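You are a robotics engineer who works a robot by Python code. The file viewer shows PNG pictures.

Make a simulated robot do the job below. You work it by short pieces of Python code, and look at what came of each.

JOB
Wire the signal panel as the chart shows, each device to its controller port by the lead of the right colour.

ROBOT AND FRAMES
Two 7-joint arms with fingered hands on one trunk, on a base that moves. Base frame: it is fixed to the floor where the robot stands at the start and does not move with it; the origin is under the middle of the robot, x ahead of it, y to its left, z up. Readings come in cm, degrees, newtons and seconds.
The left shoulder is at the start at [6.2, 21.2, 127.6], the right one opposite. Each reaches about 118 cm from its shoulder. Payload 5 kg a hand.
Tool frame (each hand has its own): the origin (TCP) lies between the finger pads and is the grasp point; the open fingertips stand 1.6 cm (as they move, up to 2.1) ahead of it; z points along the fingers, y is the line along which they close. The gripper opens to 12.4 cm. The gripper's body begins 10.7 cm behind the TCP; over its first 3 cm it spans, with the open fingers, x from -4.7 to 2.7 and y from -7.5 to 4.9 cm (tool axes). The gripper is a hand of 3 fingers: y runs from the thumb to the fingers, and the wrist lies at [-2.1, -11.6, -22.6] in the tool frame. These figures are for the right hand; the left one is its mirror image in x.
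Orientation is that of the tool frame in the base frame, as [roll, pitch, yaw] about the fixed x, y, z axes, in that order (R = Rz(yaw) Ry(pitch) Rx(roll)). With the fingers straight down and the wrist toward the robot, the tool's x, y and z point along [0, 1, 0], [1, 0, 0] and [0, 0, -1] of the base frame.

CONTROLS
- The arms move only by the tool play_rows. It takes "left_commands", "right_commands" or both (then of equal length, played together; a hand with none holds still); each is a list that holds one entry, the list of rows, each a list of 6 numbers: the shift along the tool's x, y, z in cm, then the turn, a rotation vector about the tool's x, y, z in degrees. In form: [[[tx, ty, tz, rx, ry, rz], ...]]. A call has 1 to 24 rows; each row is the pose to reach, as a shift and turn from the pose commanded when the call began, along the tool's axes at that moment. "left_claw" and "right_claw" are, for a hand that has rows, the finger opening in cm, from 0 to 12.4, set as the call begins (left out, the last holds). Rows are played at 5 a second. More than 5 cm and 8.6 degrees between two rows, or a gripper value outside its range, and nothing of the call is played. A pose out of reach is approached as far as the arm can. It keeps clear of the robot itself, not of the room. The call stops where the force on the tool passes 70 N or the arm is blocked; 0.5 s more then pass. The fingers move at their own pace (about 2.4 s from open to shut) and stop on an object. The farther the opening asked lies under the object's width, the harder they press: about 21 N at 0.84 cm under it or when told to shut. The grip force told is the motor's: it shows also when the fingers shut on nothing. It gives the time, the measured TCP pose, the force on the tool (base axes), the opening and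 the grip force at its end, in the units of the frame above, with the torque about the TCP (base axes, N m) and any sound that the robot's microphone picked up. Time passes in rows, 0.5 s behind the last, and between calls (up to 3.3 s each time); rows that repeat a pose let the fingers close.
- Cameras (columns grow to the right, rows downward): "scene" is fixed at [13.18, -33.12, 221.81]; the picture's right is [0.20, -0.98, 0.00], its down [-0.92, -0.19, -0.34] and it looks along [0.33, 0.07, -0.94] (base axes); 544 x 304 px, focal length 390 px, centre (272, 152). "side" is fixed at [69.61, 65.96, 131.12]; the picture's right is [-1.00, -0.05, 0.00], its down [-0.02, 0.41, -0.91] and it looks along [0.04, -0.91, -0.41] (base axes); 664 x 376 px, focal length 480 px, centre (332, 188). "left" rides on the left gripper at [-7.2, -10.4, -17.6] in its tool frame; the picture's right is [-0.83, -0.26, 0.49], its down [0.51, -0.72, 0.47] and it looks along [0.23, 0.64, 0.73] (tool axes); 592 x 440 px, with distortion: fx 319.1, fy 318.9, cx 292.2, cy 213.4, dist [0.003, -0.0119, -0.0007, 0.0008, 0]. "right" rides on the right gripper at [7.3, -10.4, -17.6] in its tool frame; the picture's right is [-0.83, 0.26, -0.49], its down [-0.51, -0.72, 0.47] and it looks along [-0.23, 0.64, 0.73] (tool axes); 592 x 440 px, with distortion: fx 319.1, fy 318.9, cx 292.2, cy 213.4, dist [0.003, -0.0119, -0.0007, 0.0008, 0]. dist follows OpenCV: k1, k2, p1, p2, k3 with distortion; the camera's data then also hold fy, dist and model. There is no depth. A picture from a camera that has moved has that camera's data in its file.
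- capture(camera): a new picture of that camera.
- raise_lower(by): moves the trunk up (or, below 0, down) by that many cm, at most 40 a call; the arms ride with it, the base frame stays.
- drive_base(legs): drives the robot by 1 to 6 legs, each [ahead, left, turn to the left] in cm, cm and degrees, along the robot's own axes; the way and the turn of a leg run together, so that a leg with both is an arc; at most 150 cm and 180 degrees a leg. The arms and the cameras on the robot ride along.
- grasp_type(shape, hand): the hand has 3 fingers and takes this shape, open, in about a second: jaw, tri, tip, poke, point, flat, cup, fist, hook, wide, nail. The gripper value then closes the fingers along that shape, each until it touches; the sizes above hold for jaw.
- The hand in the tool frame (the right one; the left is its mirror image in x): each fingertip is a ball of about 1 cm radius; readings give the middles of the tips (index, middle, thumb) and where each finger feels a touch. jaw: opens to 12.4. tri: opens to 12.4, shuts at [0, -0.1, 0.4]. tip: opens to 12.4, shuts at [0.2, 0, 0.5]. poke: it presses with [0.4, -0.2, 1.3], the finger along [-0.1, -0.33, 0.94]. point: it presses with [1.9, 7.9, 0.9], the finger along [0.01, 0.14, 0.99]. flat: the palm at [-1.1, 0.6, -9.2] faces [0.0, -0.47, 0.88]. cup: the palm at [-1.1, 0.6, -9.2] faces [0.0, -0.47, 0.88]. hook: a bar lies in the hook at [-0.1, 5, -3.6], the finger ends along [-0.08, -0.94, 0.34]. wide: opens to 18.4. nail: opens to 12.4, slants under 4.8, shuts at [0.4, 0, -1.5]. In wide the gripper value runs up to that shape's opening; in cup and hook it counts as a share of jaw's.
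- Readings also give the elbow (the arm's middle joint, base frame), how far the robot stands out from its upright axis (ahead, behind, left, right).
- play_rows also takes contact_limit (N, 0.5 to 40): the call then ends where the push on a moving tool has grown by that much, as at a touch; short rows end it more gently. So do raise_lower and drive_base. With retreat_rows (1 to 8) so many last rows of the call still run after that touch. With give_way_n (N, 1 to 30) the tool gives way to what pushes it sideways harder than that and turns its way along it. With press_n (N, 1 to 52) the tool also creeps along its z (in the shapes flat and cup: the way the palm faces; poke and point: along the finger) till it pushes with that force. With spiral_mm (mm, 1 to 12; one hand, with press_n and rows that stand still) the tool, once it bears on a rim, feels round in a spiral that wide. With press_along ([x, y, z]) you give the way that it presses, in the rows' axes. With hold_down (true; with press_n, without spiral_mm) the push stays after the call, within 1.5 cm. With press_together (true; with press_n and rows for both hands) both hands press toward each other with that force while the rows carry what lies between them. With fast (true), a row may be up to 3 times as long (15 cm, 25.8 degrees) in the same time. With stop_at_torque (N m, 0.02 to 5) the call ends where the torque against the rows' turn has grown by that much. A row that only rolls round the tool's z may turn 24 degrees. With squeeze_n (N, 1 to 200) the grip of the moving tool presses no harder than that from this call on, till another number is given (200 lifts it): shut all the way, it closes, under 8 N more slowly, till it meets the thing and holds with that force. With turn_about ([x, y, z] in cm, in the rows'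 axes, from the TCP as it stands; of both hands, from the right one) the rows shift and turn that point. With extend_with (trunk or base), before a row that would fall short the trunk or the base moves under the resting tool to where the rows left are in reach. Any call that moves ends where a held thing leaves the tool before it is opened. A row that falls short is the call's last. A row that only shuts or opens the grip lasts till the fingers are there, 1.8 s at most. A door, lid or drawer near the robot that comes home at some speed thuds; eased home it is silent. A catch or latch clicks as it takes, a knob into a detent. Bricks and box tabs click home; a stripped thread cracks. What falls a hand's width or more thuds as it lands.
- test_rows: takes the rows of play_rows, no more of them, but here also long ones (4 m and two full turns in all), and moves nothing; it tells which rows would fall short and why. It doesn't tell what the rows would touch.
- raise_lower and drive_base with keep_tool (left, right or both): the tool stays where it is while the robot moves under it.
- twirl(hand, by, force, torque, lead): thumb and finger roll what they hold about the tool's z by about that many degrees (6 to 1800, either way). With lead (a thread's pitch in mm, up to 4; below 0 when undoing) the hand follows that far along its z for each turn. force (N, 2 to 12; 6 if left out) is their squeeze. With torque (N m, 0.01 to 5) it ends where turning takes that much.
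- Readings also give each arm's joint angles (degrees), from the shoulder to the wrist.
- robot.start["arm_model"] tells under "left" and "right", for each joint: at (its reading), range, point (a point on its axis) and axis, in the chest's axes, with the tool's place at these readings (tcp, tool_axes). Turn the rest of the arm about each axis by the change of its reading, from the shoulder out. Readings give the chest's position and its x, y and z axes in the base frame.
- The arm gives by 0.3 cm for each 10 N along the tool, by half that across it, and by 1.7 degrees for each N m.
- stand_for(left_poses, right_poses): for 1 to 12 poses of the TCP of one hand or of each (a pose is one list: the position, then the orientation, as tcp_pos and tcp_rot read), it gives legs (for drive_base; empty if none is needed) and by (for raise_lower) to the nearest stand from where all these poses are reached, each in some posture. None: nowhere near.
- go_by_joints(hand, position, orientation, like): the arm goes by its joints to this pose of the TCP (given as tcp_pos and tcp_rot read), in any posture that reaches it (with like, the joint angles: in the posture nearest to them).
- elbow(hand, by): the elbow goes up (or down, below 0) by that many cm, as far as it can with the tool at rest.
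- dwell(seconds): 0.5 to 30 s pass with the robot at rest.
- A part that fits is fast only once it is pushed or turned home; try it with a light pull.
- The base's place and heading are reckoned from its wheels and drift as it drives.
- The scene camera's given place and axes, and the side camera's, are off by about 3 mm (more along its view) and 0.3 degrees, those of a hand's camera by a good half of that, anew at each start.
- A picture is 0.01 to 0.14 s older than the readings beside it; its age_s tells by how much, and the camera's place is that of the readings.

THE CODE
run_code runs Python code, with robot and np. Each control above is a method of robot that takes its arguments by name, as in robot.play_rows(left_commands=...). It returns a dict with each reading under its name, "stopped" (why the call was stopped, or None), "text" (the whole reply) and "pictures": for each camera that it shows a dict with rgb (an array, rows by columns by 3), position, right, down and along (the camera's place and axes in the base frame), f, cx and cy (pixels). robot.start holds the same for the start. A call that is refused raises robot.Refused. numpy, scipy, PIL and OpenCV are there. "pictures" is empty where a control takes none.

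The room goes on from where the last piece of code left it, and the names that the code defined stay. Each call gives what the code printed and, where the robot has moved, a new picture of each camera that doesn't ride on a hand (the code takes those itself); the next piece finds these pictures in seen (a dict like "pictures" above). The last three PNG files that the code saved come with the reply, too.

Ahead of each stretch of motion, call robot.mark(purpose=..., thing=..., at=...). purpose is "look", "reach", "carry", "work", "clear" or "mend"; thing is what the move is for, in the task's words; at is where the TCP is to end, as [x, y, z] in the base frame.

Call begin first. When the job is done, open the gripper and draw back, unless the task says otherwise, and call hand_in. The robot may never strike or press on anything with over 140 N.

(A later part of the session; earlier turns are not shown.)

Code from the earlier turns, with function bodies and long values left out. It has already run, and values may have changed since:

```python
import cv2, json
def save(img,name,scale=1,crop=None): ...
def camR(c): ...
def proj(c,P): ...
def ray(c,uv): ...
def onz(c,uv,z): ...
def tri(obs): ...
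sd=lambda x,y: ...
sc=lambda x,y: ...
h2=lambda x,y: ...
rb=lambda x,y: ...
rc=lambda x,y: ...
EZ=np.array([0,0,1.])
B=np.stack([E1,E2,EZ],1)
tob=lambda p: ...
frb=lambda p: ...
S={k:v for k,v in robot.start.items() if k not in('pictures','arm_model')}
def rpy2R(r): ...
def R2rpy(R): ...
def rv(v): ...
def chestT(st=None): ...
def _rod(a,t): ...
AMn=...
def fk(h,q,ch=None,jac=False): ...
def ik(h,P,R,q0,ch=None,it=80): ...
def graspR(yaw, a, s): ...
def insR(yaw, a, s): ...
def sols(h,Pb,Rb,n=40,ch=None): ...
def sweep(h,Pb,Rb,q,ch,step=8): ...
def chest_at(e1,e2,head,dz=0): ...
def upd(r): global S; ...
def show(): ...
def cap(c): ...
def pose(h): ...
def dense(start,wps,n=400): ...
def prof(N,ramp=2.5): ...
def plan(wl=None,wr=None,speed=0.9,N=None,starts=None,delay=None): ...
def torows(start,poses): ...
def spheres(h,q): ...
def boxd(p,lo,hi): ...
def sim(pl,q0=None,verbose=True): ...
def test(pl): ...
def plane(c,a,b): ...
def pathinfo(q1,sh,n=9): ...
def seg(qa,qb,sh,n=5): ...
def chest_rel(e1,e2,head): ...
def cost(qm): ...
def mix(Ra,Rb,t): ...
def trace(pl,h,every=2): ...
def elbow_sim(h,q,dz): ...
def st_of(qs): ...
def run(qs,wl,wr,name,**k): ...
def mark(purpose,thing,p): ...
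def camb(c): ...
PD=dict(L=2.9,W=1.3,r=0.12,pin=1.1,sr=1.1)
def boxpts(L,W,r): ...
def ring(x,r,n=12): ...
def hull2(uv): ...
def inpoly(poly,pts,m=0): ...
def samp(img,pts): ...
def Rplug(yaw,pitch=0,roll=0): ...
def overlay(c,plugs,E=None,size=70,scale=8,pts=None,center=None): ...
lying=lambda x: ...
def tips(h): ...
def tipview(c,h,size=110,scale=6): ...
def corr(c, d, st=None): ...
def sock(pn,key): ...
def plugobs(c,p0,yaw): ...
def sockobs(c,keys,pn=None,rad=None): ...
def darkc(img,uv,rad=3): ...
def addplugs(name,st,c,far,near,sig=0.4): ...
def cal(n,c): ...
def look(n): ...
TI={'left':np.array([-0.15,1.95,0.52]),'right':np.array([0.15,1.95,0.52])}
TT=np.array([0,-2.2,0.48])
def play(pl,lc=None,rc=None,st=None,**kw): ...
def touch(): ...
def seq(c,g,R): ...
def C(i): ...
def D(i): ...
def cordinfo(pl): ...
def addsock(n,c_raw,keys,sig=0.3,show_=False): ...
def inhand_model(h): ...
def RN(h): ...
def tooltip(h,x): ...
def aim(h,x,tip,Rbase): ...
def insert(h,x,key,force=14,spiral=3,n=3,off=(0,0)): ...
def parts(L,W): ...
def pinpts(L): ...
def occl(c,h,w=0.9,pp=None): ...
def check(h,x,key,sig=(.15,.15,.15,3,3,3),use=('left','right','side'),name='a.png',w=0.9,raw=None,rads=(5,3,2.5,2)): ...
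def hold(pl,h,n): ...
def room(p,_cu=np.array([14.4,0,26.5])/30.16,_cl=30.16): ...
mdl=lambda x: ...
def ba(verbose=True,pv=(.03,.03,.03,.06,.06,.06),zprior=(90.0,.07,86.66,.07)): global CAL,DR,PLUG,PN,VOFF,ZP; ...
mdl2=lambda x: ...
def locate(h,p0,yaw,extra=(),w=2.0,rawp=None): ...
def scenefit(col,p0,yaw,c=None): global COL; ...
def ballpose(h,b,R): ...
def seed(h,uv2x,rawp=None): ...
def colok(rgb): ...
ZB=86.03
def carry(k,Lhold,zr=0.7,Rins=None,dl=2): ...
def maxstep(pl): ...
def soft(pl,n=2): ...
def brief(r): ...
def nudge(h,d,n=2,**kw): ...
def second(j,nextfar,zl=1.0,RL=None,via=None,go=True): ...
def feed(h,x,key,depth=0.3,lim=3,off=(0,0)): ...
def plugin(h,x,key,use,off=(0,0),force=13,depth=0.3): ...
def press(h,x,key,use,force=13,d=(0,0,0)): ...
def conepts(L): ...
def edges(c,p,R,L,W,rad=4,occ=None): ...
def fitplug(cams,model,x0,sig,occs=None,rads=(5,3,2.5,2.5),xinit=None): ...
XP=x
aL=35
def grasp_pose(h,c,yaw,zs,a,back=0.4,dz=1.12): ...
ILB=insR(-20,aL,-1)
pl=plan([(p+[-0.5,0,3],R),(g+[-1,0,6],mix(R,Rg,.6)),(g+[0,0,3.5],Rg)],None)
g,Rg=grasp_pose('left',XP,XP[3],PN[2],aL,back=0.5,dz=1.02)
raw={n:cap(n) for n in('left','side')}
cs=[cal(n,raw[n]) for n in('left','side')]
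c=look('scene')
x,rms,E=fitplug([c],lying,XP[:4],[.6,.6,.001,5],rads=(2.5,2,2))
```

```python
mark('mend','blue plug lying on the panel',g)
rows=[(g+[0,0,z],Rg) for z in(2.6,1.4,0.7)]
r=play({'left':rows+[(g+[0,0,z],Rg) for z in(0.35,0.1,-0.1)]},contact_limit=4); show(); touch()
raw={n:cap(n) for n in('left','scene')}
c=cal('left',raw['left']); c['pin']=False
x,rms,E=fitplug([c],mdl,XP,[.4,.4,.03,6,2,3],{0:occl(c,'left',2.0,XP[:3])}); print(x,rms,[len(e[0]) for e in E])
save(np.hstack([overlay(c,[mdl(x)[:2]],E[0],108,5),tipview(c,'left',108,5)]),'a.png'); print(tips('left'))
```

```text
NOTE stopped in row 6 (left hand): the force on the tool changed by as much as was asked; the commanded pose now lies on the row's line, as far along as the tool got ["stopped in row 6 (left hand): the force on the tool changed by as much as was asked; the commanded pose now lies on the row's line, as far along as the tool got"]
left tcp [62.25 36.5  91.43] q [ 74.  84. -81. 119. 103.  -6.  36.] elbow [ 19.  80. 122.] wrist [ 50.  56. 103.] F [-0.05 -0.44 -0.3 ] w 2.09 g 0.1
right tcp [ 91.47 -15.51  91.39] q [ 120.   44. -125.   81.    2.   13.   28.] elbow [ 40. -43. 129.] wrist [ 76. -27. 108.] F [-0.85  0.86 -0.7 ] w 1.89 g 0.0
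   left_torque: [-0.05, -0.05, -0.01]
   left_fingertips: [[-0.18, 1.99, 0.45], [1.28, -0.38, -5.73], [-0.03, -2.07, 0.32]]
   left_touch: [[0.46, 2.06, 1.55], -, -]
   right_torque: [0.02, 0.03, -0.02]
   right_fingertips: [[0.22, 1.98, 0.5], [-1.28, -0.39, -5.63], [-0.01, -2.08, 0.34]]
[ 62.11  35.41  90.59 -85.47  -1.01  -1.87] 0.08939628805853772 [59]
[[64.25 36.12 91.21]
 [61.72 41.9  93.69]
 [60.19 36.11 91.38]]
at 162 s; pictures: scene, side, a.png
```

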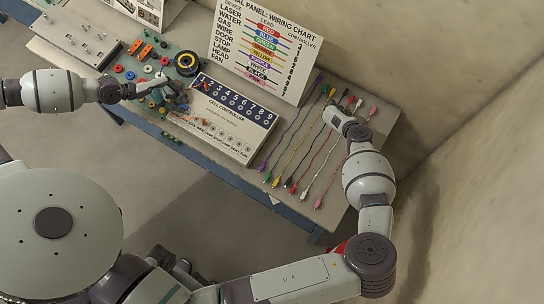

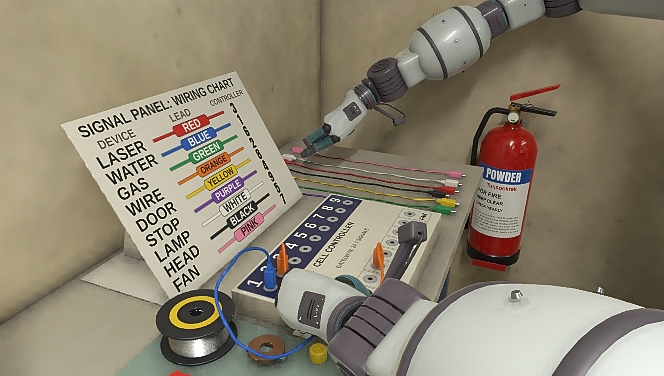

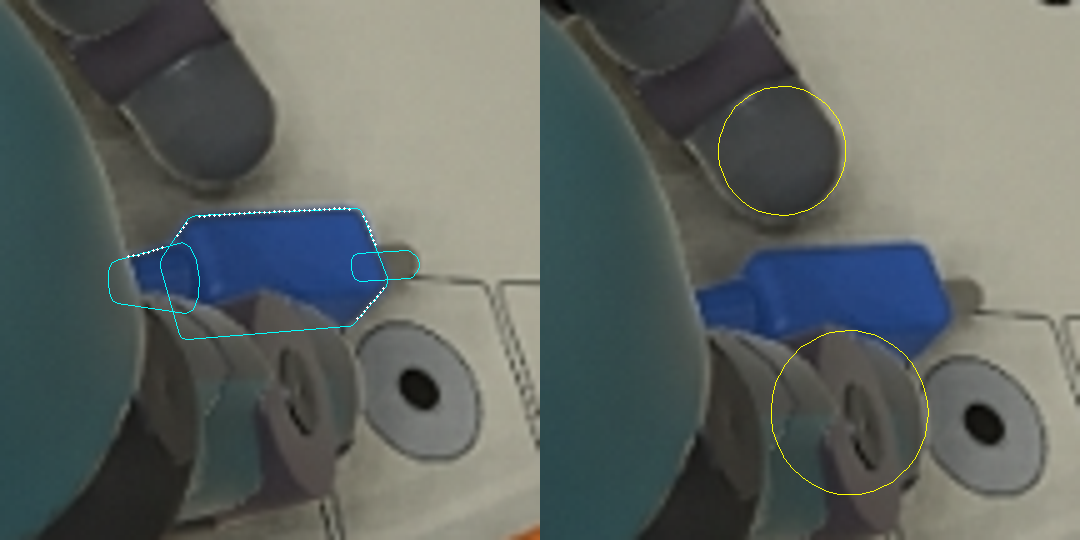

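```python
XP=x.copy(); p,R=pose('left'); g2,_=grasp_pose('left',XP,XP[3],PN[2],aL,back=0.5,dz=1.02); d=g2-p; print(d)
r=nudge('left',[d[0],d[1],-0.1],4,press_n=6); touch(); print(tips('left'))
```

```text
[-0.08 -0.12 -0.21]
['time_s: 163.7']
tcp [62.08 36.53 91.36] F [0.86 2.02 5.3 ] g 0.1 tilt [-70.17  70.12  73.46]
   left_torque: [-0.05, -0.08, 0.03]
   left_fingertips: [[-0.17, 1.87, 0.59], [1.28, -0.38, -5.73], [0.01, -2.15, 0.39]]
   left_touch: [[0.49, 2.06, 1.55], -, [0.83, -2.32, 1.68]]
   right_torque: [-0.01, 0.02, -0.01]
   right_fingertips: [[0.22, 1.98, 0.5], [-1.28, -0.39, -5.63], [-0.01, -2.08, 0.34]]
[[63.96 36.04 91.07]
 [61.53 41.94 93.6 ]
 [59.94 36.11 91.24]]
at 164 s; pictures: scene, side
```

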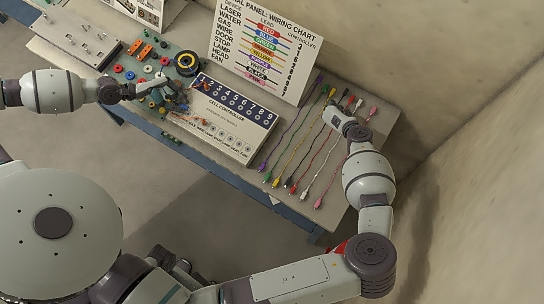

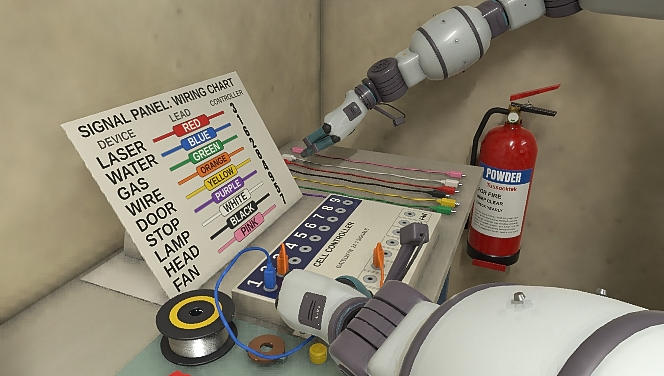

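```python
p,R=pose('left')
r=upd(robot.play_rows(left_commands=[[[0,0,0,0,0,0]]*4],left_claw=0.0,squeeze_n=12,press_n=5,press_along=[float(v) for v in R.T@(-EZ)])); brief(r); show(); touch(); print(tips('left'))
xL,raw=check('left',[0.8,-0.1,-0.75,0,0,0],('d',2),sig=(.3,.3,.3,8,6,6),use=('left',),w=1.1)
```

```text
['time_s: 165.0']
left tcp [62.2  36.43 91.48] q [ 74.  84. -81. 119. 103.  -6.  36.] elbow [ 18.  80. 123.] wrist [ 50.  56. 103.] F [ 0.5  -0.78  3.7 ] w 0.56 g 11.7
right tcp [ 91.46 -15.53  91.42] q [ 120.   44. -125.   81.    2.   13.   28.] elbow [ 40. -43. 129.] wrist [ 76. -27. 108.] F [-0.06 -0.13  0.4 ] w 1.89 g 0.0
   left_torque: [-0.02, 0.04, -0.01]
   left_fingertips: [[-0.3, 1.3, 0.54], [1.21, -0.47, -6.41], [-0.05, -1.56, 0.41]]
   left_touch: [[-0.17, 0.69, 0.69], -, [0.04, -0.95, 0.57]]
   right_torque: [0.02, -0.01, 0.01]
   right_fingertips: [[0.22, 1.98, 0.5], [-1.28, -0.39, -5.63], [-0.01, -2.08, 0.34]]
[[63.52 35.89 91.34]
 [61.57 42.36 94.18]
 [60.65 35.99 91.38]]
left x [ 0.98 -0.18 -0.63  0.22 -0.01 -0.01] rms 0.23 n [51] axis [ 0.05 -1.    0.  ] tip-sock [ 1.43 -0.01  0.88]
at 165 s; pictures: scene, side, a.png
```

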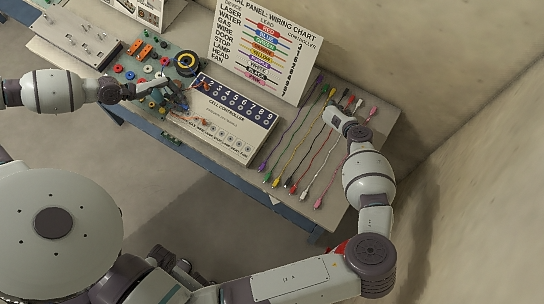

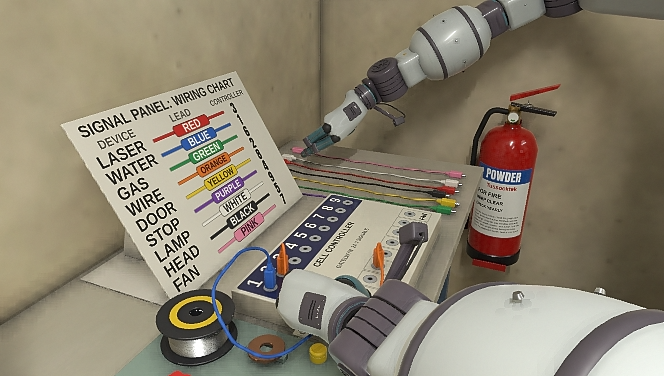

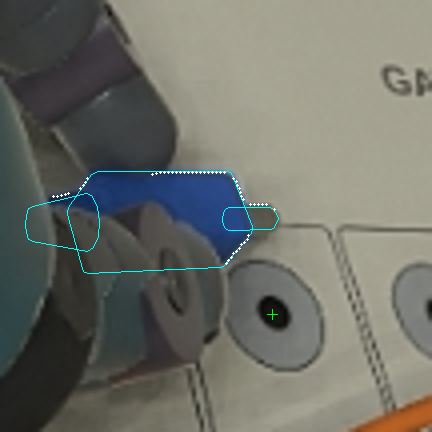

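```python
print(PD)
p,R=pose('left'); dn=lambda d:[float(v) for v in np.r_[R.T@np.array([0,0,-d]),0,0,0]]
r=upd(robot.play_rows(left_commands=[[dn(0.1),dn(0.25),dn(0.35),dn(0.35)]],squeeze_n=3)); brief(r); show(); touch(); print(tips('left'))
```

```text
{'L': 2.82, 'W': 1.28, 'r': 0.12, 'pin': 1.0, 'sr': 1.1}
['time_s: 166.3']
left tcp [62.23 36.44 91.44] q [ 73.  84. -80. 118. 105.  -6.  34.] elbow [ 18.  80. 122.] wrist [ 50.  56. 103.] F [ 0.31  0.33 11.5 ] w 0.59 g 3.4
right tcp [ 91.35 -15.48  91.34] q [ 120.   44. -125.   81.    2.   13.   28.] elbow [ 40. -42. 129.] wrist [ 76. -27. 108.] F [ 1.01  0.16 -0.9 ] w 1.89 g 0.1
   left_torque: [-0.13, 0.04, 0.01]
   left_fingertips: [[-0.3, 1.3, 0.54], [1.21, -0.42, -6.66], [-0.16, -1.68, 0.36]]
   left_touch: [[0.1, 1.06, 1.14], -, [0.2, -1.2, 0.79]]
   right_torque: [-0.02, 0.0, 0.01]
   right_fingertips: [[0.22, 1.98, 0.5], [-1.28, -0.39, -5.63], [-0.01, -2.08, 0.34]]
[[63.55 35.89 91.31]
 [61.65 42.58 94.27]
 [60.57 35.97 91.45]]
at 166 s; pictures: scene, side
```

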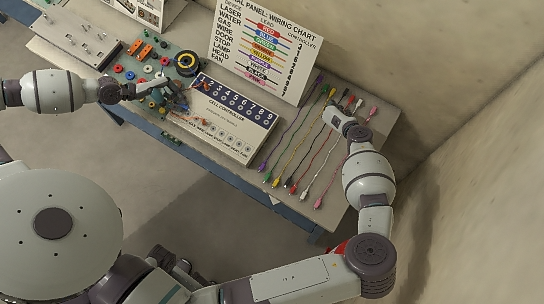

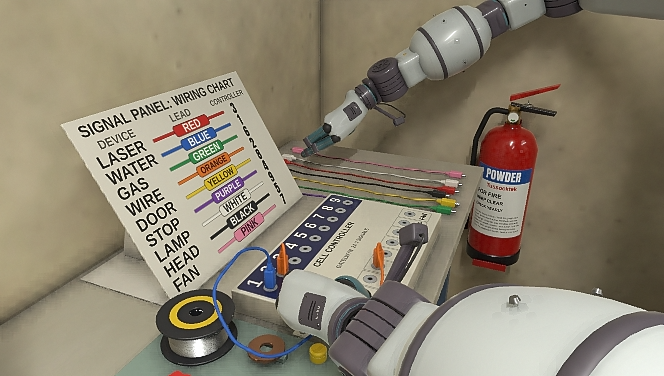

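```python
p,R=pose('left')
r=upd(robot.play_rows(left_commands=[[dn(0),dn(0),dn(0),dn(-0.4),dn(-1.2),dn(-2.2),dn(-2.6)]],squeeze_n=12)); brief(r); show(); touch(); print(tips('left'))
xL,raw=check('left',xL,('d',2),sig=(.3,.3,.3,8,6,6),use=('left',),w=0.7)
save(tipview(cal('left',raw['left']),'left',120,6),'b.png')
```

```text
['time_s: 168.1']
left tcp [62.11 36.5  93.53] q [ 76.  85. -80. 120.  98.  -8.  42.] elbow [ 18.  80. 123.] wrist [ 50.  56. 105.] F [0.09 0.03 0.1 ] w 0.52 g 5.3
right tcp [ 91.47 -15.35  91.55] q [ 120.   44. -125.   81.    2.   13.   28.] elbow [ 40. -42. 129.] wrist [ 76. -27. 108.] F [-0.64  0.3  -0.2 ] w 1.89 g 0.0
   left_torque: [0.05, 0.02, 0.01]
   left_fingertips: [[-0.35, 1.39, 0.62], [1.12, -0.34, -6.94], [0.07, -1.63, 0.44]]
   left_touch: [[-0.17, 0.63, 0.62], -, [-0.11, -0.69, 0.43]]
   right_torque: [0.0, -0.01, 0.0]
   right_fingertips: [[0.22, 1.98, 0.5], [-1.28, -0.39, -5.63], [-0.01, -2.08, 0.34]]
[[63.53 35.86 93.38]
 [61.63 42.81 96.62]
 [60.48 36.1  93.31]]
left x [ 0.91 -0.16 -0.64  7.98 -1.26 -3.73] rms 0.23 n [44] axis [-0.02 -1.    0.02] tip-sock [1.19 0.13 2.97]
at 168 s; pictures: scene, side, a.png, b.png
```

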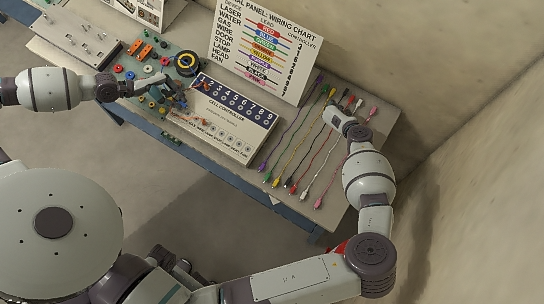

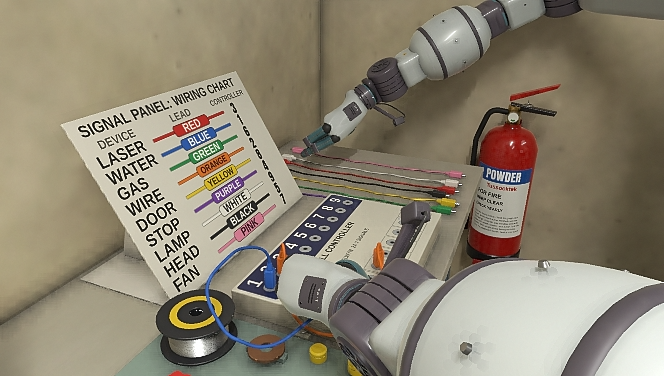

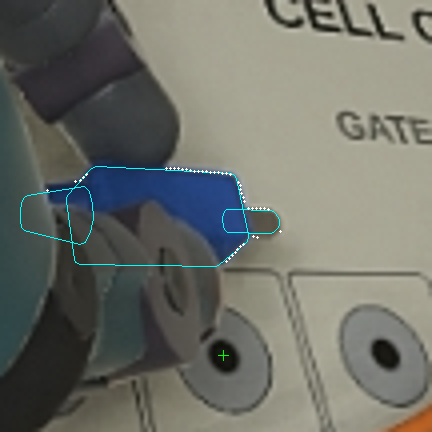

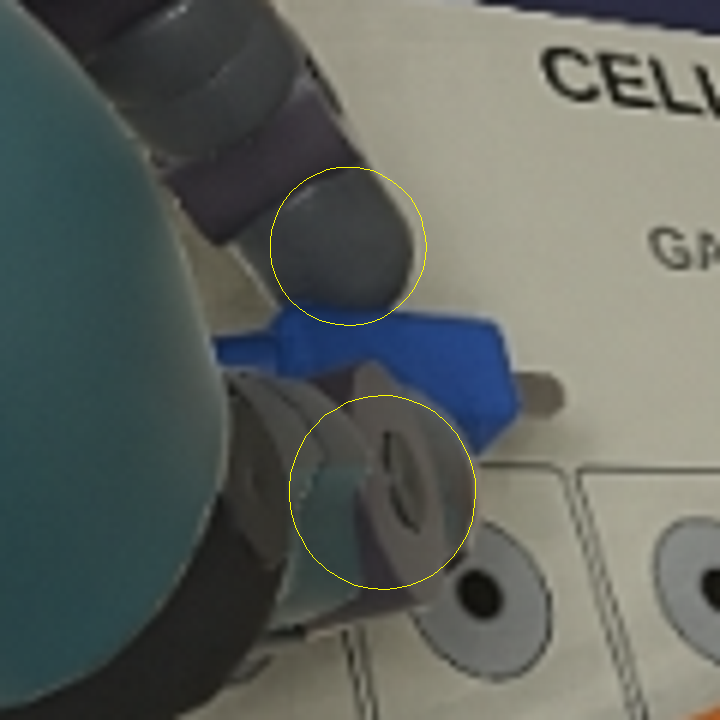

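```python
p,R=pose('left')
tg=aim('left',xL,D(2)+[0,0,1.0],ILB); print(tg[0])
pl=soft(plan([([62,35.6,95.0],mix(R,tg[1],.25)),(tg[0]+[0.6,0.8,1.7],mix(R,tg[1],.7)),(tg[0]+[0.1,0.1,0.7],mix(R,tg[1],.97)),tg],None,speed=0.9)); sim(pl); print(maxstep(pl)); test(pl)
t,ax=tooltip('left',xL); print([round(float((p_+R_@t)[2]-PN[2]),1) for p_,R_ in pl['left']]); trace(pl,'left',4)
```

```text
[60.6 32.4 94.3]
rows 16 {}
  left [ 90.  57. -88. 139.  16. -98.  51.] elbow [ 38.  70. 116.]
0.84
every row is in reach
[3.0, 3.1, 3.2, 3.2, 3.1, 3.1, 3.0, 2.9, 2.9, 2.8, 2.6, 2.3, 1.9, 1.5, 1.1, 1.0]
    0 [62. 36. 94.] [ 77.  85. -81. 121.  88.  -9.  51.] [ 18.  80. 124.] 
    4 [62. 35. 95.] [ 81.  83. -75. 129.  51. -36.  71.] [ 20.  79. 123.] 
    8 [61. 34. 96.] [ 86.  73. -76. 136.  37. -67.  65.] [ 27.  77. 120.] 
    12 [61. 33. 95.] [ 89.  60. -84. 139.  21. -93.  54.] [ 36.  71. 117.] 
    15 [61. 32. 94.] [ 89.  57. -87. 139.  16. -98.  51.] [ 37.  70. 116.]
at 168 s; pictures: scene, side
```

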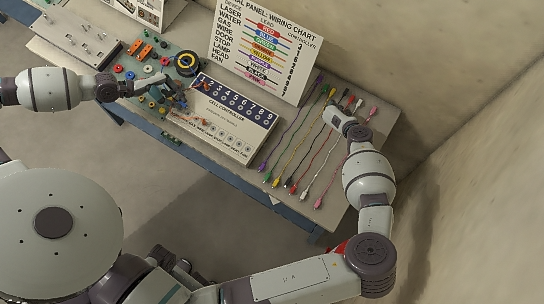

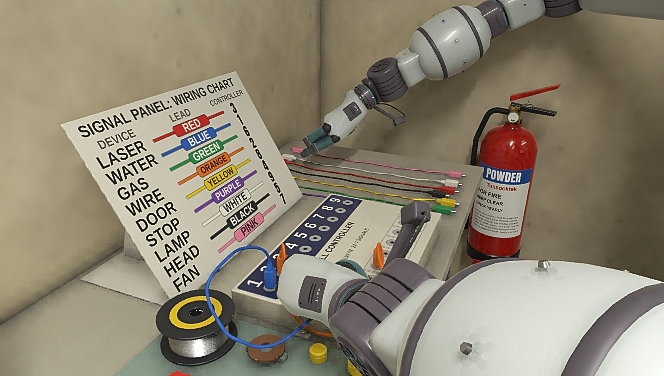

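```python
mark('carry','blue plug to WATER',tg[0])
r=play(pl,squeeze_n=12); show(); touch()
xL,raw=check('left',xL,('d',2),sig=(.2,.15,.2,8,6,6),use=('left','side'),w=0.7)
```

```text
left tcp [60.61 32.39 94.21] q [ 90.  57. -88. 138.  16. -98.  51.] elbow [ 37.  69. 116.] wrist [ 45.  26. 113.] F [-0.09  0.82 -0.4 ] w 0.51 g 6.0
right tcp [ 91.44 -15.35  91.54] q [ 120.   44. -125.   81.    2.   13.   28.] elbow [ 40. -42. 129.] wrist [ 76. -27. 108.] F [0.23 0.83 1.1 ] w 1.89 g 0.1
   left_torque: [0.01, 0.0, 0.01]
   left_fingertips: [[-0.35, 1.39, 0.62], [1.22, -0.3, -7.08], [-0.17, -1.61, 0.39]]
   left_touch: [[-0.29, 0.69, 0.62], -, [-0.19, -0.67, 0.4]]
   right_torque: [-0.04, 0.0, 0.01]
   right_fingertips: [[0.22, 1.98, 0.5], [-1.28, -0.39, -5.63], [-0.01, -2.08, 0.34]]
left x [ 1.22 -0.08 -0.68  4.97 -1.94 -2.69] rms 0.16 n [39, 33] axis [ 0.01 -0.02 -1.  ] tip-sock [ 0.15 -0.05  0.61]
at 172 s; pictures: scene, side, a.png
```

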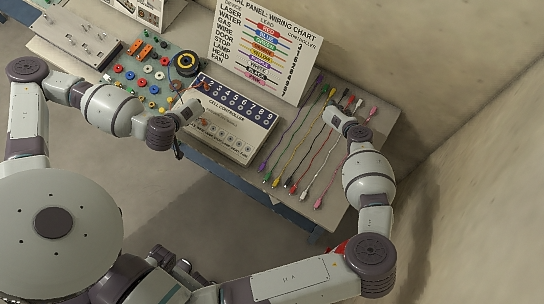

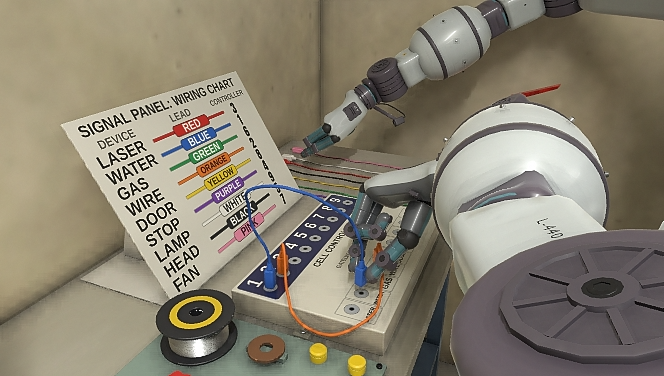

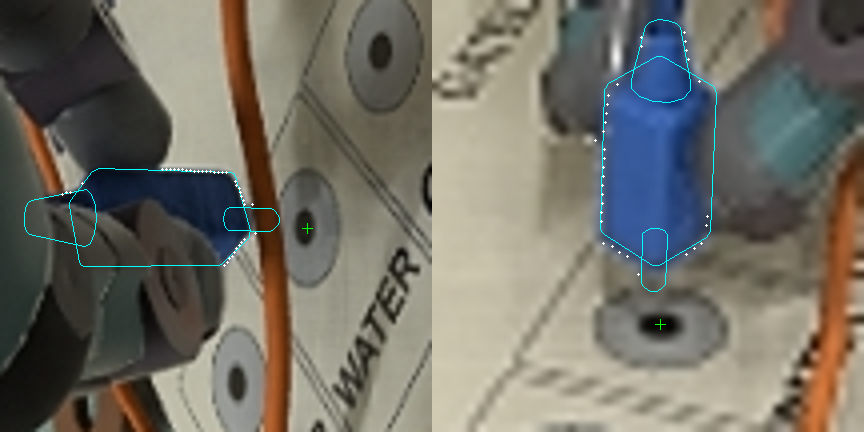

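```python
x1,_=check('left',xL,('d',2),sig=(.3,.15,.2,8,6,6),use=('left',),w=0.7,raw=raw,name='c.png')
x2,_=check('left',xL,('d',2),sig=(.3,.15,.2,8,6,6),use=('side',),w=0.7,raw=raw,name='c.png')
mark('work','blue plug into WATER',aim('left',xL,D(2)-[0,0,1],pose('left')[1])[0])
r=feed('left',xL,('d',2),depth=0.35,lim=2.5); touch()
xL,raw=check('left',xL,('d',2),sig=(.2,.15,.2,8,6,6),use=('left','side'),w=0.7)
```

```text
left x [ 1.21 -0.08 -0.67  5.52 -3.24 -3.21] rms 0.17 n [39] axis [-0.01 -0.04 -1.  ] tip-sock [ 0.1  -0.1   0.62]
left x [ 1.3  -0.1  -0.68  4.99 -1.31 -3.25] rms 0.19 n [31] axis [ 0.01 -0.01 -1.  ] tip-sock [ 0.12 -0.01  0.53]
NOTE stopped in row 4 (left hand): the force on the tool changed by as much as was asked; the commanded pose now lies on the row's line, as far along as the tool got ["stopped in row 4 (left hand): the force on the tool changed by as much as was asked; the commanded pose now lies on the row's line, as far along as the tool got"]
fed: tip-sock [ 0.08 -0.1  -0.17] F [-0.26 -0.74  0.2 ] g 7.4
   left_torque: [-0.02, -0.01, -0.01]
   left_fingertips: [[-0.27, 1.25, 0.59], [1.22, -0.3, -7.08], [-0.1, -1.55, 0.37]]
   left_touch: [[-0.36, 0.61, 0.65], -, [-0.12, -0.84, 0.51]]
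   right_torque: [0.0, 0.0, -0.01]
   right_fingertips: [[0.22, 1.98, 0.5], [-1.28, -0.39, -5.63], [-0.01, -2.08, 0.34]]
left x [ 1.25 -0.14 -0.72  6.83 -2.47 -5.56] rms 0.2 n [29, 35] axis [-0.05  0.01 -1.  ] tip-sock [-0.09 -0.   -0.21]
at 174 s; pictures: scene, side, c.png, a.png
```

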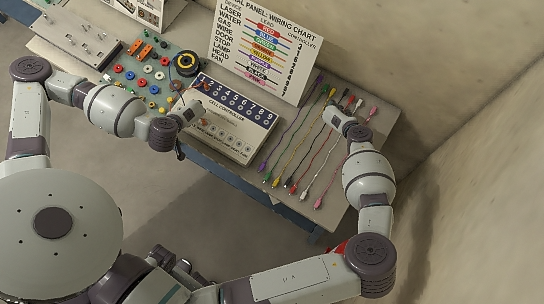

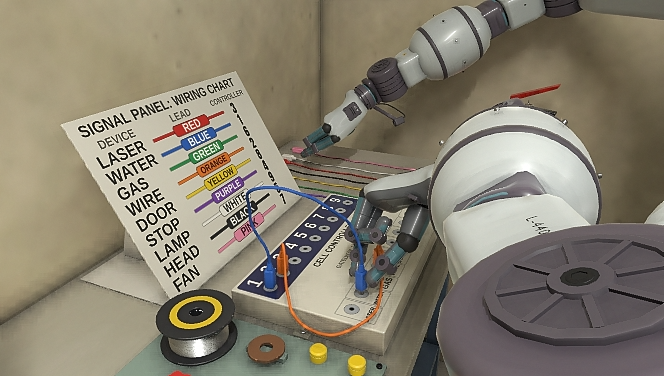

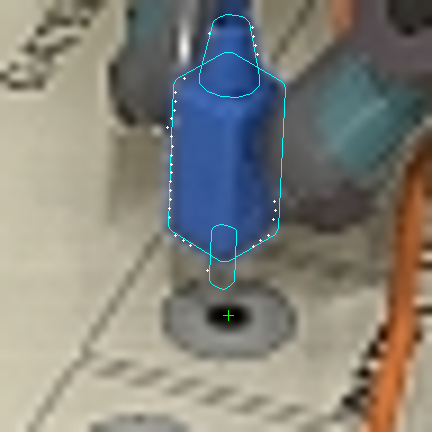

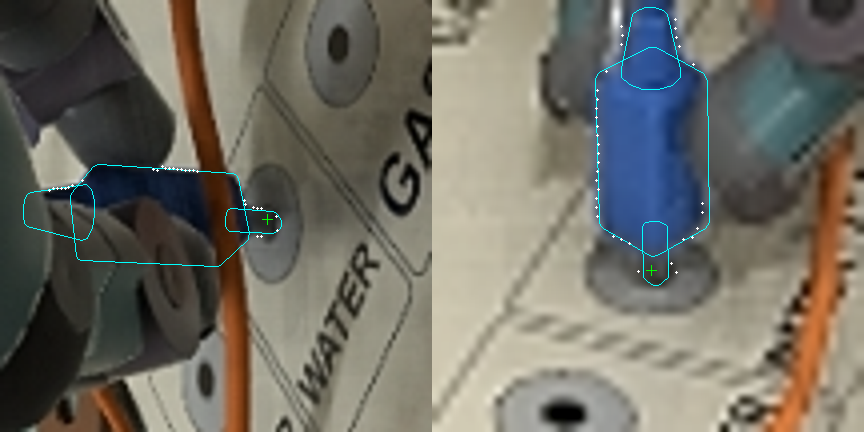

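```python
r=nudge('left',(0.03,0,-0.05),7,press_n=9,squeeze_n=14); touch()
xL,raw=check('left',xL,('d',2),sig=(.3,.15,.2,8,6,6),use=('left','side'),w=0.7)
```

```text
['time_s: 175.2']
tcp [60.55 32.18 93.13] F [ 0.29 -1.38  7.  ] g 14.4 tilt [-1.31 -3.33 70.13]
   left_torque: [-0.01, 0.01, -0.03]
   left_fingertips: [[-0.27, 1.25, 0.59], [1.22, -0.3, -7.08], [0.23, -1.46, 0.3]]
   left_touch: [[-0.19, 0.71, 0.48], -, [0.01, -0.71, 0.42]]
   right_torque: [0.01, 0.02, 0.0]
   right_fingertips: [[0.22, 1.98, 0.5], [-1.28, -0.39, -5.63], [-0.01, -2.08, 0.34]]
left x [ 1.18  0.07 -0.75 12.16 -1.47 -8.86] rms 0.14 n [28, 38] axis [-0.09  0.06 -0.99] tip-sock [-0.02 -0.03 -0.4 ]
at 175 s; pictures: scene, side, a.png
```

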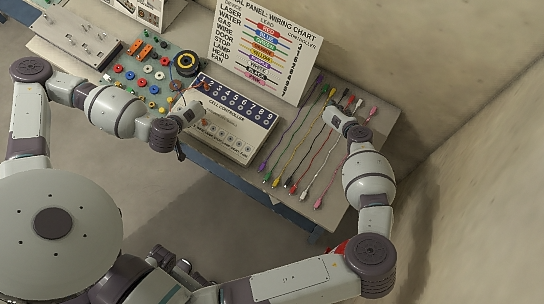

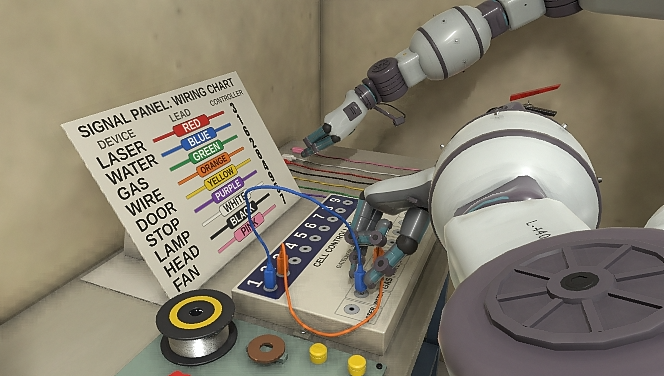

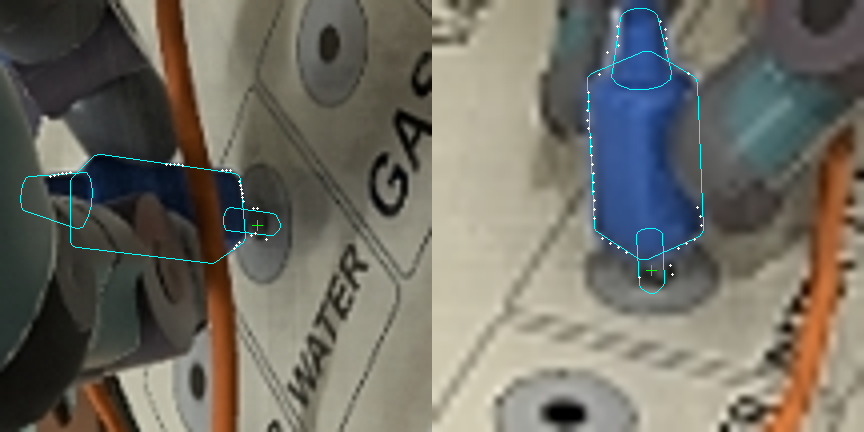

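```python
r=nudge('left',(-0.25,0.18,-0.15),7,press_n=11,squeeze_n=14); touch()
xL,raw=check('left',xL,('d',2),sig=(.3,.15,.2,8,6,6),use=('left','side'),w=0.7)
```

```text
['time_s: 176.8']
tcp [60.4  32.19 92.82] F [ 1.82 -3.81 10.  ] g 14.3 tilt [-1.58 -3.4  70.05]
   left_torque: [-0.08, -0.06, -0.03]
   left_fingertips: [[-0.3, 1.4, 0.61], [1.22, -0.3, -7.08], [0.23, -1.46, 0.3]]
   left_touch: [[-0.16, 0.76, 0.59], -, [0.04, -0.6, 0.49]]
   right_torque: [0.01, -0.02, 0.0]
   right_fingertips: [[0.22, 1.98, 0.5], [-1.28, -0.39, -5.63], [-0.01, -2.08, 0.34]]
left x [ 1.06  0.06 -0.86 11.47 -1.41 -7.04] rms 0.2 n [28, 35] axis [-0.06  0.04 -1.  ] tip-sock [-0.07  0.04 -0.59]
at 177 s; pictures: scene, side, a.png
```

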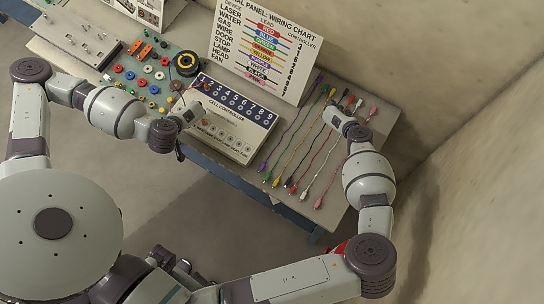

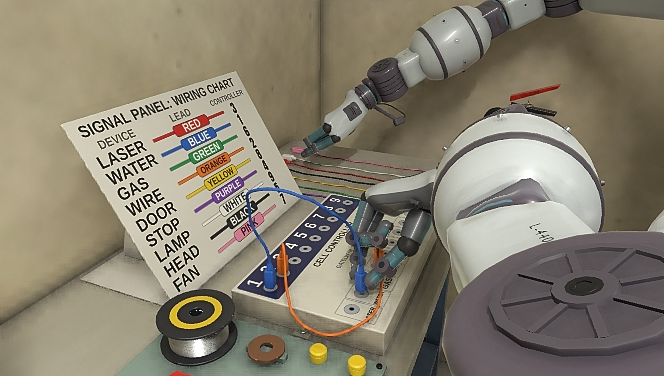

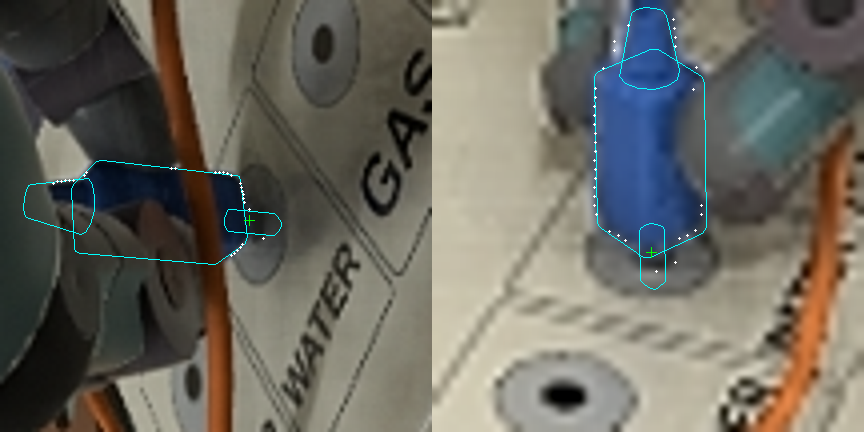

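```python
r=nudge('left',(0.04,-0.08,-0.15),7,press_n=13,squeeze_n=16); touch()
xL,raw=check('left',xL,('d',2),sig=(.3,.15,.2,8,6,6),use=('left','side'),w=0.7)
```

```text
['time_s: 178.4', 'heard: snap']
tcp [60.49 32.16 92.5 ] F [ 1.7  -2.89 10.7 ] g 15.9 tilt [-1.39 -3.65 70.04]
   left_torque: [-0.05, -0.05, -0.01]
   left_fingertips: [[-0.44, 1.41, 0.6], [1.22, -0.3, -7.08], [0.13, -1.44, 0.29]]
   left_touch: [[-0.21, 0.66, 0.6], -, [-0.04, -0.59, 0.44]]
   right_torque: [0.01, -0.01, -0.03]
   right_fingertips: [[0.22, 1.98, 0.5], [-1.28, -0.39, -5.63], [-0.01, -2.08, 0.34]]
left x [ 0.91  0.05 -0.81 10.91 -0.11 -7.37] rms 0.21 n [25, 34] axis [-0.05  0.07 -1.  ] tip-sock [ 0.01  0.04 -0.76]
at 178 s; pictures: scene, side, a.png
```

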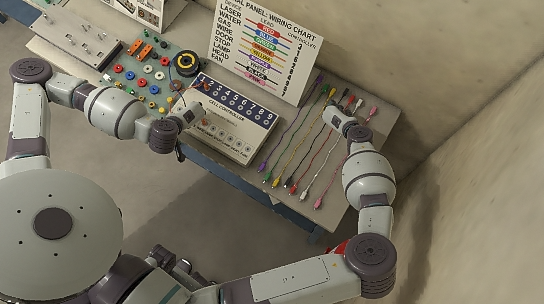

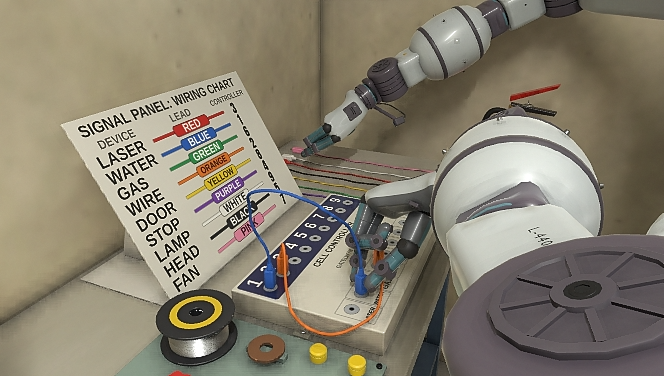

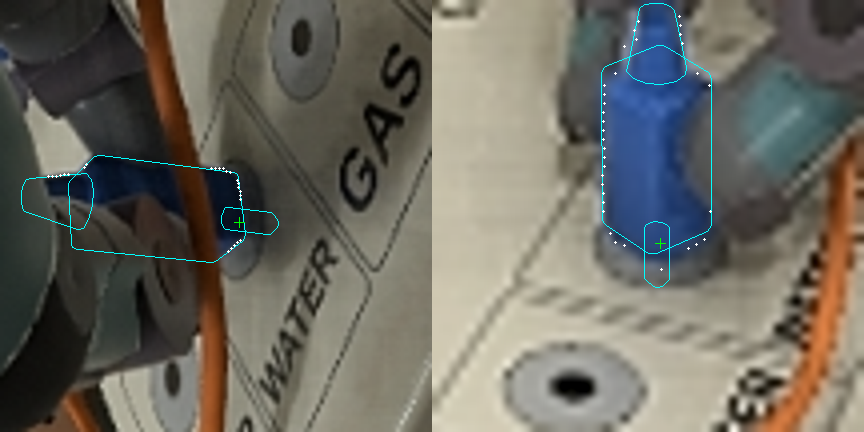

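```python
raw={n:cap(n) for n in('scene','right','left')}
c=cal('scene',raw['scene'])
NEAR=dict(purple=(58.5,-0.9),green=(55.9,-4.5),yellow=(55.75,-8.15),black=(58.3,-11.7),red=(56.8,-14.8),white=(57,-19.05),pink=(56.65,-24.75))
FAR=dict(purple=(101.35,-0.9),green=(98.9,-4.75),yellow=(98.8,-8.05),black=(101.3,-12.45),red=(100.05,-15.7),white=(100,-19.04),pink=(100.15,-25.24))
NX={}
for k,v in NEAR.items():
    x,n=scenefit(k,v,180); NX[k]=x; print(k,x,n)
# rectified top view of the near plugs
def topview(c,e1,e2,z,res=40):
    a=np.arange(e1[1],e1[0],-1/res); b=np.arange(e2[1],e2[0],-1/res); A,Bq=np.meshgrid(a,b,indexing='ij')
    uv=proj(c,np.stack([A.ravel(),Bq.ravel(),np.full(A.size,z)],1)).reshape(A.shape+(2,)).astype(np.float32)-0.5
    return cv2.remap(c['rgb'],uv[...,0],uv[...,1],cv2.INTER_CUBIC)
save(topview(c,(50,70),(-28,6),ZB+0.7,30),'a.png')
save(raw['right']['rgb'],'b.png',1.5)
```

```text
purple [ 58.63  -0.83  86.68 180.01] 13
green [ 55.98  -4.41  86.68 180.01] 14
yellow [ 55.68  -8.14  86.68 180.  ] 15
black [ 58.26 -11.76  86.68 179.99] 11
red [ 56.8  -14.67  86.68 180.02] 12
white [ 56.93 -18.94  86.68 180.37] 15
pink [ 56.65 -24.68  86.68 180.54] 15
at 178 s; pictures: a.png, b.png
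```

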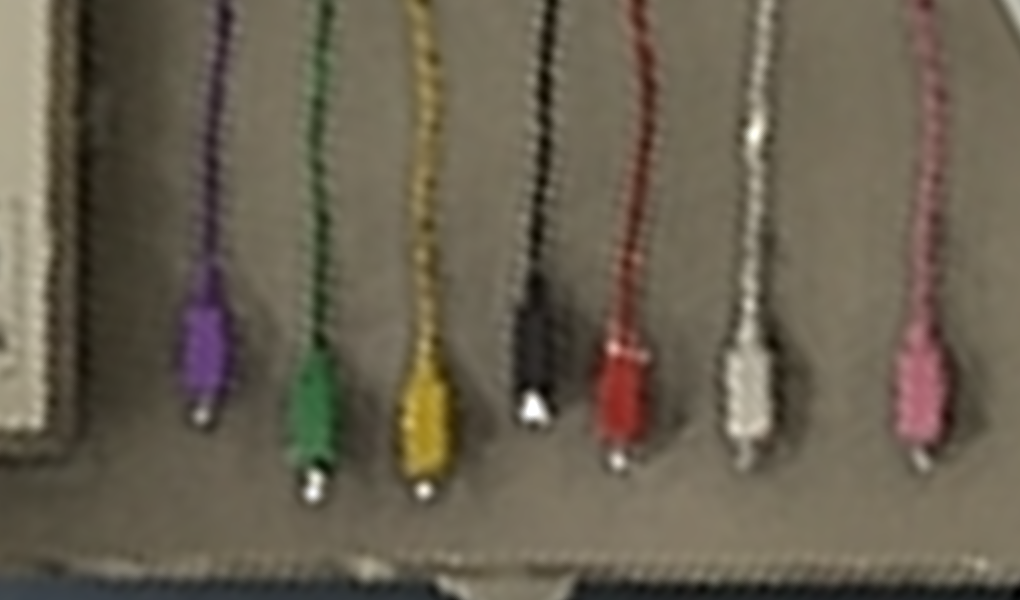

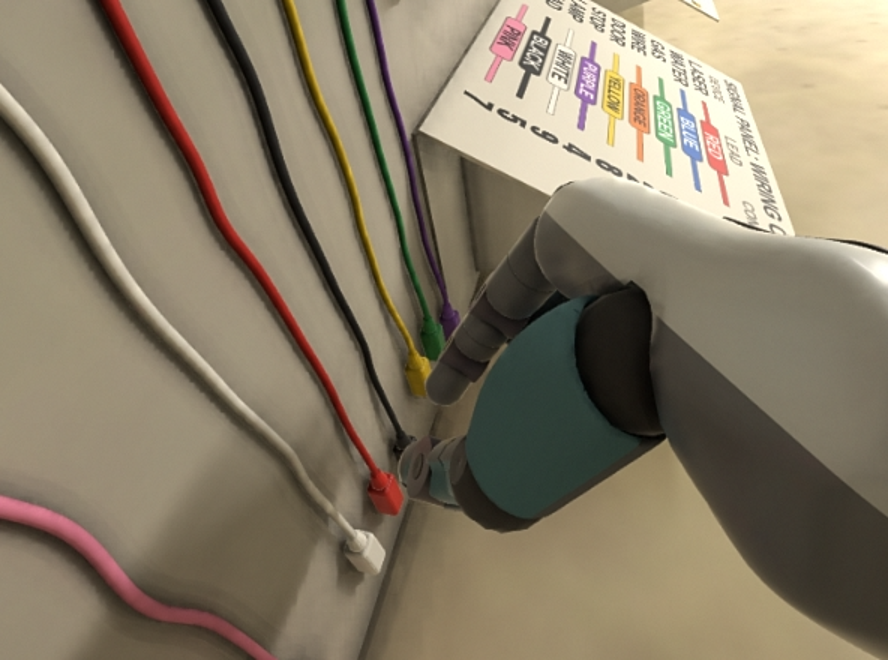

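```python
DONE=[('c',2),('d',4),('c',1),('d',2)]
_room0=globals().get('_room0',room)
def room(p):
    d=_room0(p); d['plugs']=min(boxd(p,sock(PN,k)-[.7,.7,0],sock(PN,k)+[.7,.7,5]) for k in DONE); return d
def nearpose(col,off=(0,0),back=0.55,dz=1.0,dyaw=0):
    x=NX[col]; return grasp_pose('left',[x[0]+off[0],x[1]+off[1]],180+dyaw,ZB,aL,back=back,dz=dz)
def tonear(g,Rg,via=None):
    p,R=pose('left'); pre=g+Rg@[0,0,-2.6]+[0,0,0.3]; f=lambda t:p[1]+(pre[1]-p[1])*t
    wl=[(p+[0,0,0.6],R),(p-R[:,2]*3.5+[0,0,1.5],R)]+(via or [([58,f(.28),105],mix(R,Rg,.2)),([60,f(.62),104],mix(R,Rg,.6)),([pre[0]+1.5,f(.93),95],mix(R,Rg,.95))])+[(pre,Rg)]
    return soft(plan(wl,None,speed=0.92,delay={'left':2}))
COL='black'; g,Rg=nearpose('black',(0,0.12),back=0.65); pl=tonear(g,Rg); sim(pl); print(maxstep(pl)); test(pl); trace(pl,'left',3)
```

```text
rows 22 {('left', 'bench'): (5.3, 'hand', 21), ('left', 'box'): (4.5, 'fore', 21), ('left', 'chart'): (5.7, 'fore', 21), ('left', 'plugs'): (3.3, 'fore', 21), 'arms': (4.1, 'wrist', 'hand', 21)}
  left [ 82.   4. -64.  56. 111. -90. -21.] elbow [ 50.  30. 104.]
0.9
every row is in reach
    0 [60. 32. 92.] [ 89.  56. -89. 137.  14. -98.  51.] [ 38.  69. 115.] 
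    3 [60. 30. 97.] [  92.   54.  -87.  140.   19. -103.   51.] [ 40.  68. 116.] 
    6 [ 58.  21. 105.] [  98.   47.  -74.  138.   47. -101.   46.] [ 45.  63. 119.] 
    9 [ 59.  13. 105.] [ 97.  41. -68. 126.  67. -90.  37.] [ 47.  59. 118.] 
    12 [ 60.   6. 104.] [ 93.  34. -64. 110.  85. -84.  22.] [ 49.  54. 114.] 
    15 [ 62.  -2. 101.] [ 88.  22. -62.  89. 101. -84.   4.] [ 51.  45. 110.] 
    18 [ 63. -10.  93.] [ 83.   7. -62.  61. 110. -90. -16.] [ 51.  32. 105.] 
    21 [ 61. -12.  89.] [ 81.   4. -63.  56. 110. -90. -20.] [ 50.  30. 103.]
at 178 s; pictures: scene, side
```

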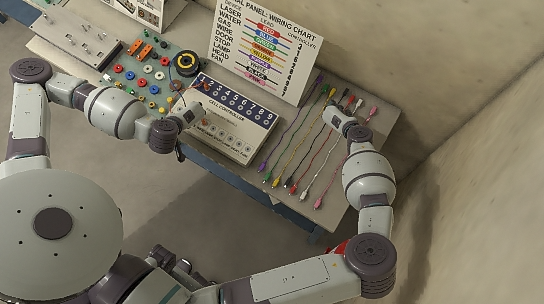

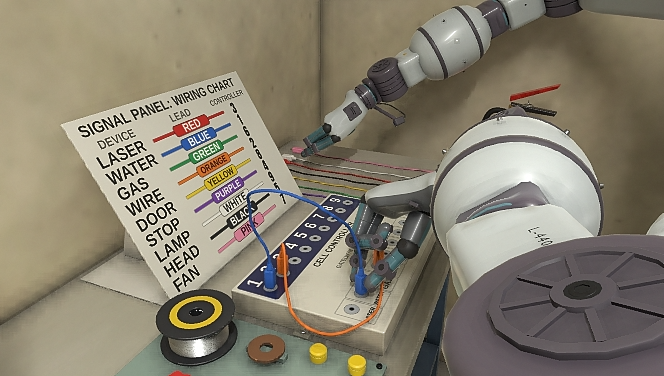

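```python
def selfmotion(h,p,R,q0,step=6,n=14):
    P,Rb=frb(p),B@R; q0,ok=ik(h,P,Rb,q0); out=[]
    rg=AMn[h]['rng']
    for sg in(-1,1):
        q=q0.copy(); prev=None; L=[]
        for i in range(n):
            J=fk(h,q,None,True)[3]; v=np.linalg.svd(J)[2][-1]
            if prev is None:
                e0=fk(h,q)[2][3][2]; e1=fk(h,q+v)[2][3][2]; v=v*np.sign(e1-e0)*sg
            elif v@prev<0: v=-v
            prev=v; q2=q+v*step
            if (q2<rg[:,0]).any() or (q2>rg[:,1]).any(): break
            q,ok=ik(h,P,Rb,q2)
            if not ok: break
            L.append(q.copy())
        out=(L[::-1]+[q0]) if sg<0 else out+L
    return out
def clear(h,q):
    b={}
    for c,r,n in spheres(h,q):
        for k,d in room(c).items(): b[k]=min(b.get(k,99),d-r)
    return {k:round(float(v),1) for k,v in b.items() if v<7}
qs=sim(pl,verbose=False)
for q in selfmotion('left',g,Rg,qs['left'],step=10,n=8): print(q.round(),tob(fk('left',q)[2][3]).round(),clear('left',q))
print('now'); 
for q in selfmotion('left',*pose('left'),S['left_joint angles'],step=8,n=6): print(q.round(),tob(fk('left',q)[2][3]).round(),clear('left',q))
print(S['trunk travel left (down, up)'])
```

```text
[  64.  -12.  -21.   60.   68. -113.  -20.] [40. 20. 94.] {'bench': 3.4, 'box': -0.6, 'chart': 6.6}
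[  65.   -9.  -27.   60.   74. -110.  -19.] [41. 22. 95.] {'bench': 3.5, 'box': -0.4, 'chart': 6.6, 'plugs': 6.3}
[  67.   -6.  -33.   60.   80. -106.  -18.] [43. 24. 95.] {'bench': 3.5, 'box': -0.1, 'chart': 6.6, 'plugs': 5.1}
[  69.   -3.  -39.   60.   87. -102.  -17.] [44. 26. 96.] {'bench': 3.5, 'box': 0.4, 'chart': 6.6, 'plugs': 3.6}
[ 71.  -0. -45.  60.  93. -99. -17.] [45. 28. 97.] {'bench': 3.5, 'box': 0.9, 'chart': 6.6, 'plugs': 2.4}
[ 74.   2. -52.  60.  99. -95. -18.] [46. 29. 99.] {'bench': 3.5, 'box': 1.4, 'chart': 6.6, 'plugs': 1.6}
[ 77.   4. -58.  60. 105. -91. -19.] [ 48.  30. 100.] {'bench': 3.5, 'box': 2.1, 'chart': 6.6, 'plugs': 1.3}
[ 80.   5. -64.  60. 111. -88. -20.] [ 49.  31. 102.] {'bench': 3.5, 'box': 2.8, 'chart': 6.6, 'plugs': 1.6}
[ 83.   7. -71.  60. 117. -85. -21.] [ 50.  32. 104.] {'bench': 3.5, 'box': 3.3, 'chart': 6.6, 'plugs': 2.4}
[ 86.   8. -77.  60. 123. -82. -23.] [ 51.  33. 106.] {'bench': 3.5, 'box': 3.8, 'chart': 6.6, 'plugs': 3.6}
[ 89.   8. -83.  60. 129. -79. -25.] [ 52.  33. 108.] {'bench': 3.5, 'box': 4.3, 'chart': 6.6, 'plugs': 4.7}
[ 92.   8. -90.  60. 135. -76. -27.] [ 53.  33. 110.] {'bench': 3.5, 'box': 4.8, 'chart': 6.6, 'plugs': 5.7}
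[ 95.   8. -96.  60. 141. -74. -30.] [ 54.  33. 112.] {'bench': 3.5, 'box': 4.9, 'chart': 6.6, 'plugs': 6.8}
[  98.    8. -102.   60.  147.  -72.  -33.] [ 55.  33. 114.] {'bench': 3.5, 'box': 4.9, 'chart': 6.6}
[ 101.    7. -108.   60.  154.  -70.  -36.] [ 55.  32. 116.] {'bench': 3.5, 'box': 4.9, 'chart': 6.6}
[ 104.    6. -114.   60.  161.  -69.  -39.] [ 55.  31. 118.] {'bench': 3.5, 'box': 4.9, 'chart': 6.6}
now
[  60.   51.  -58.  137.    6. -101.   33.] [ 32.  67. 103.] {'box': 7.0, 'plugs': 3.8}
[  65.   53.  -63.  137.    7. -100.   36.] [ 33.  68. 105.] {'box': 7.0, 'plugs': 3.8}
[  70.   54.  -68.  137.    9. -100.   39.] [ 34.  68. 107.] {'box': 7.0, 'plugs': 3.8}
[  74.   55.  -73.  137.   10. -100.   43.] [ 35.  68. 109.] {'box': 7.0, 'plugs': 3.8}
[ 79.  56. -79. 137.  12. -99.  46.] [ 36.  69. 111.] {'box': 7.0, 'plugs': 3.8}
[ 84.  56. -84. 137.  13. -98.  49.] [ 37.  69. 113.] {'box': 7.0, 'plugs': 3.8}
[ 89.  56. -89. 137.  14. -98.  51.] [ 38.  69. 115.] {'box': 7.0, 'plugs': 3.8}
[ 94.  56. -95. 137.  15. -97.  54.] [ 39.  69. 117.] {'box': 7.0, 'plugs': 3.8}
[  99.   56. -100.  137.   17.  -96.   57.] [ 39.  69. 119.] {'box': 7.0, 'plugs': 3.8}
[ 104.   55. -106.  137.   18.  -95.   60.] [ 40.  68. 121.] {'box': 7.0, 'plugs': 3.8}
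[ 108.   54. -111.  137.   19.  -94.   63.] [ 41.  68. 124.] {'box': 7.0, 'plugs': 3.8}
[ 113.   53. -116.  137.   20.  -93.   66.] [ 42.  67. 126.] {'box': 7.0, 'plugs': 3.8}
[ 118.   52. -122.  137.   21.  -92.   69.] [ 43.  66. 128.] {'box': 7.0, 'plugs': 3.8}
[-46.8, 9.6]
at 178 s; pictures: none, as the robot has not moved
```

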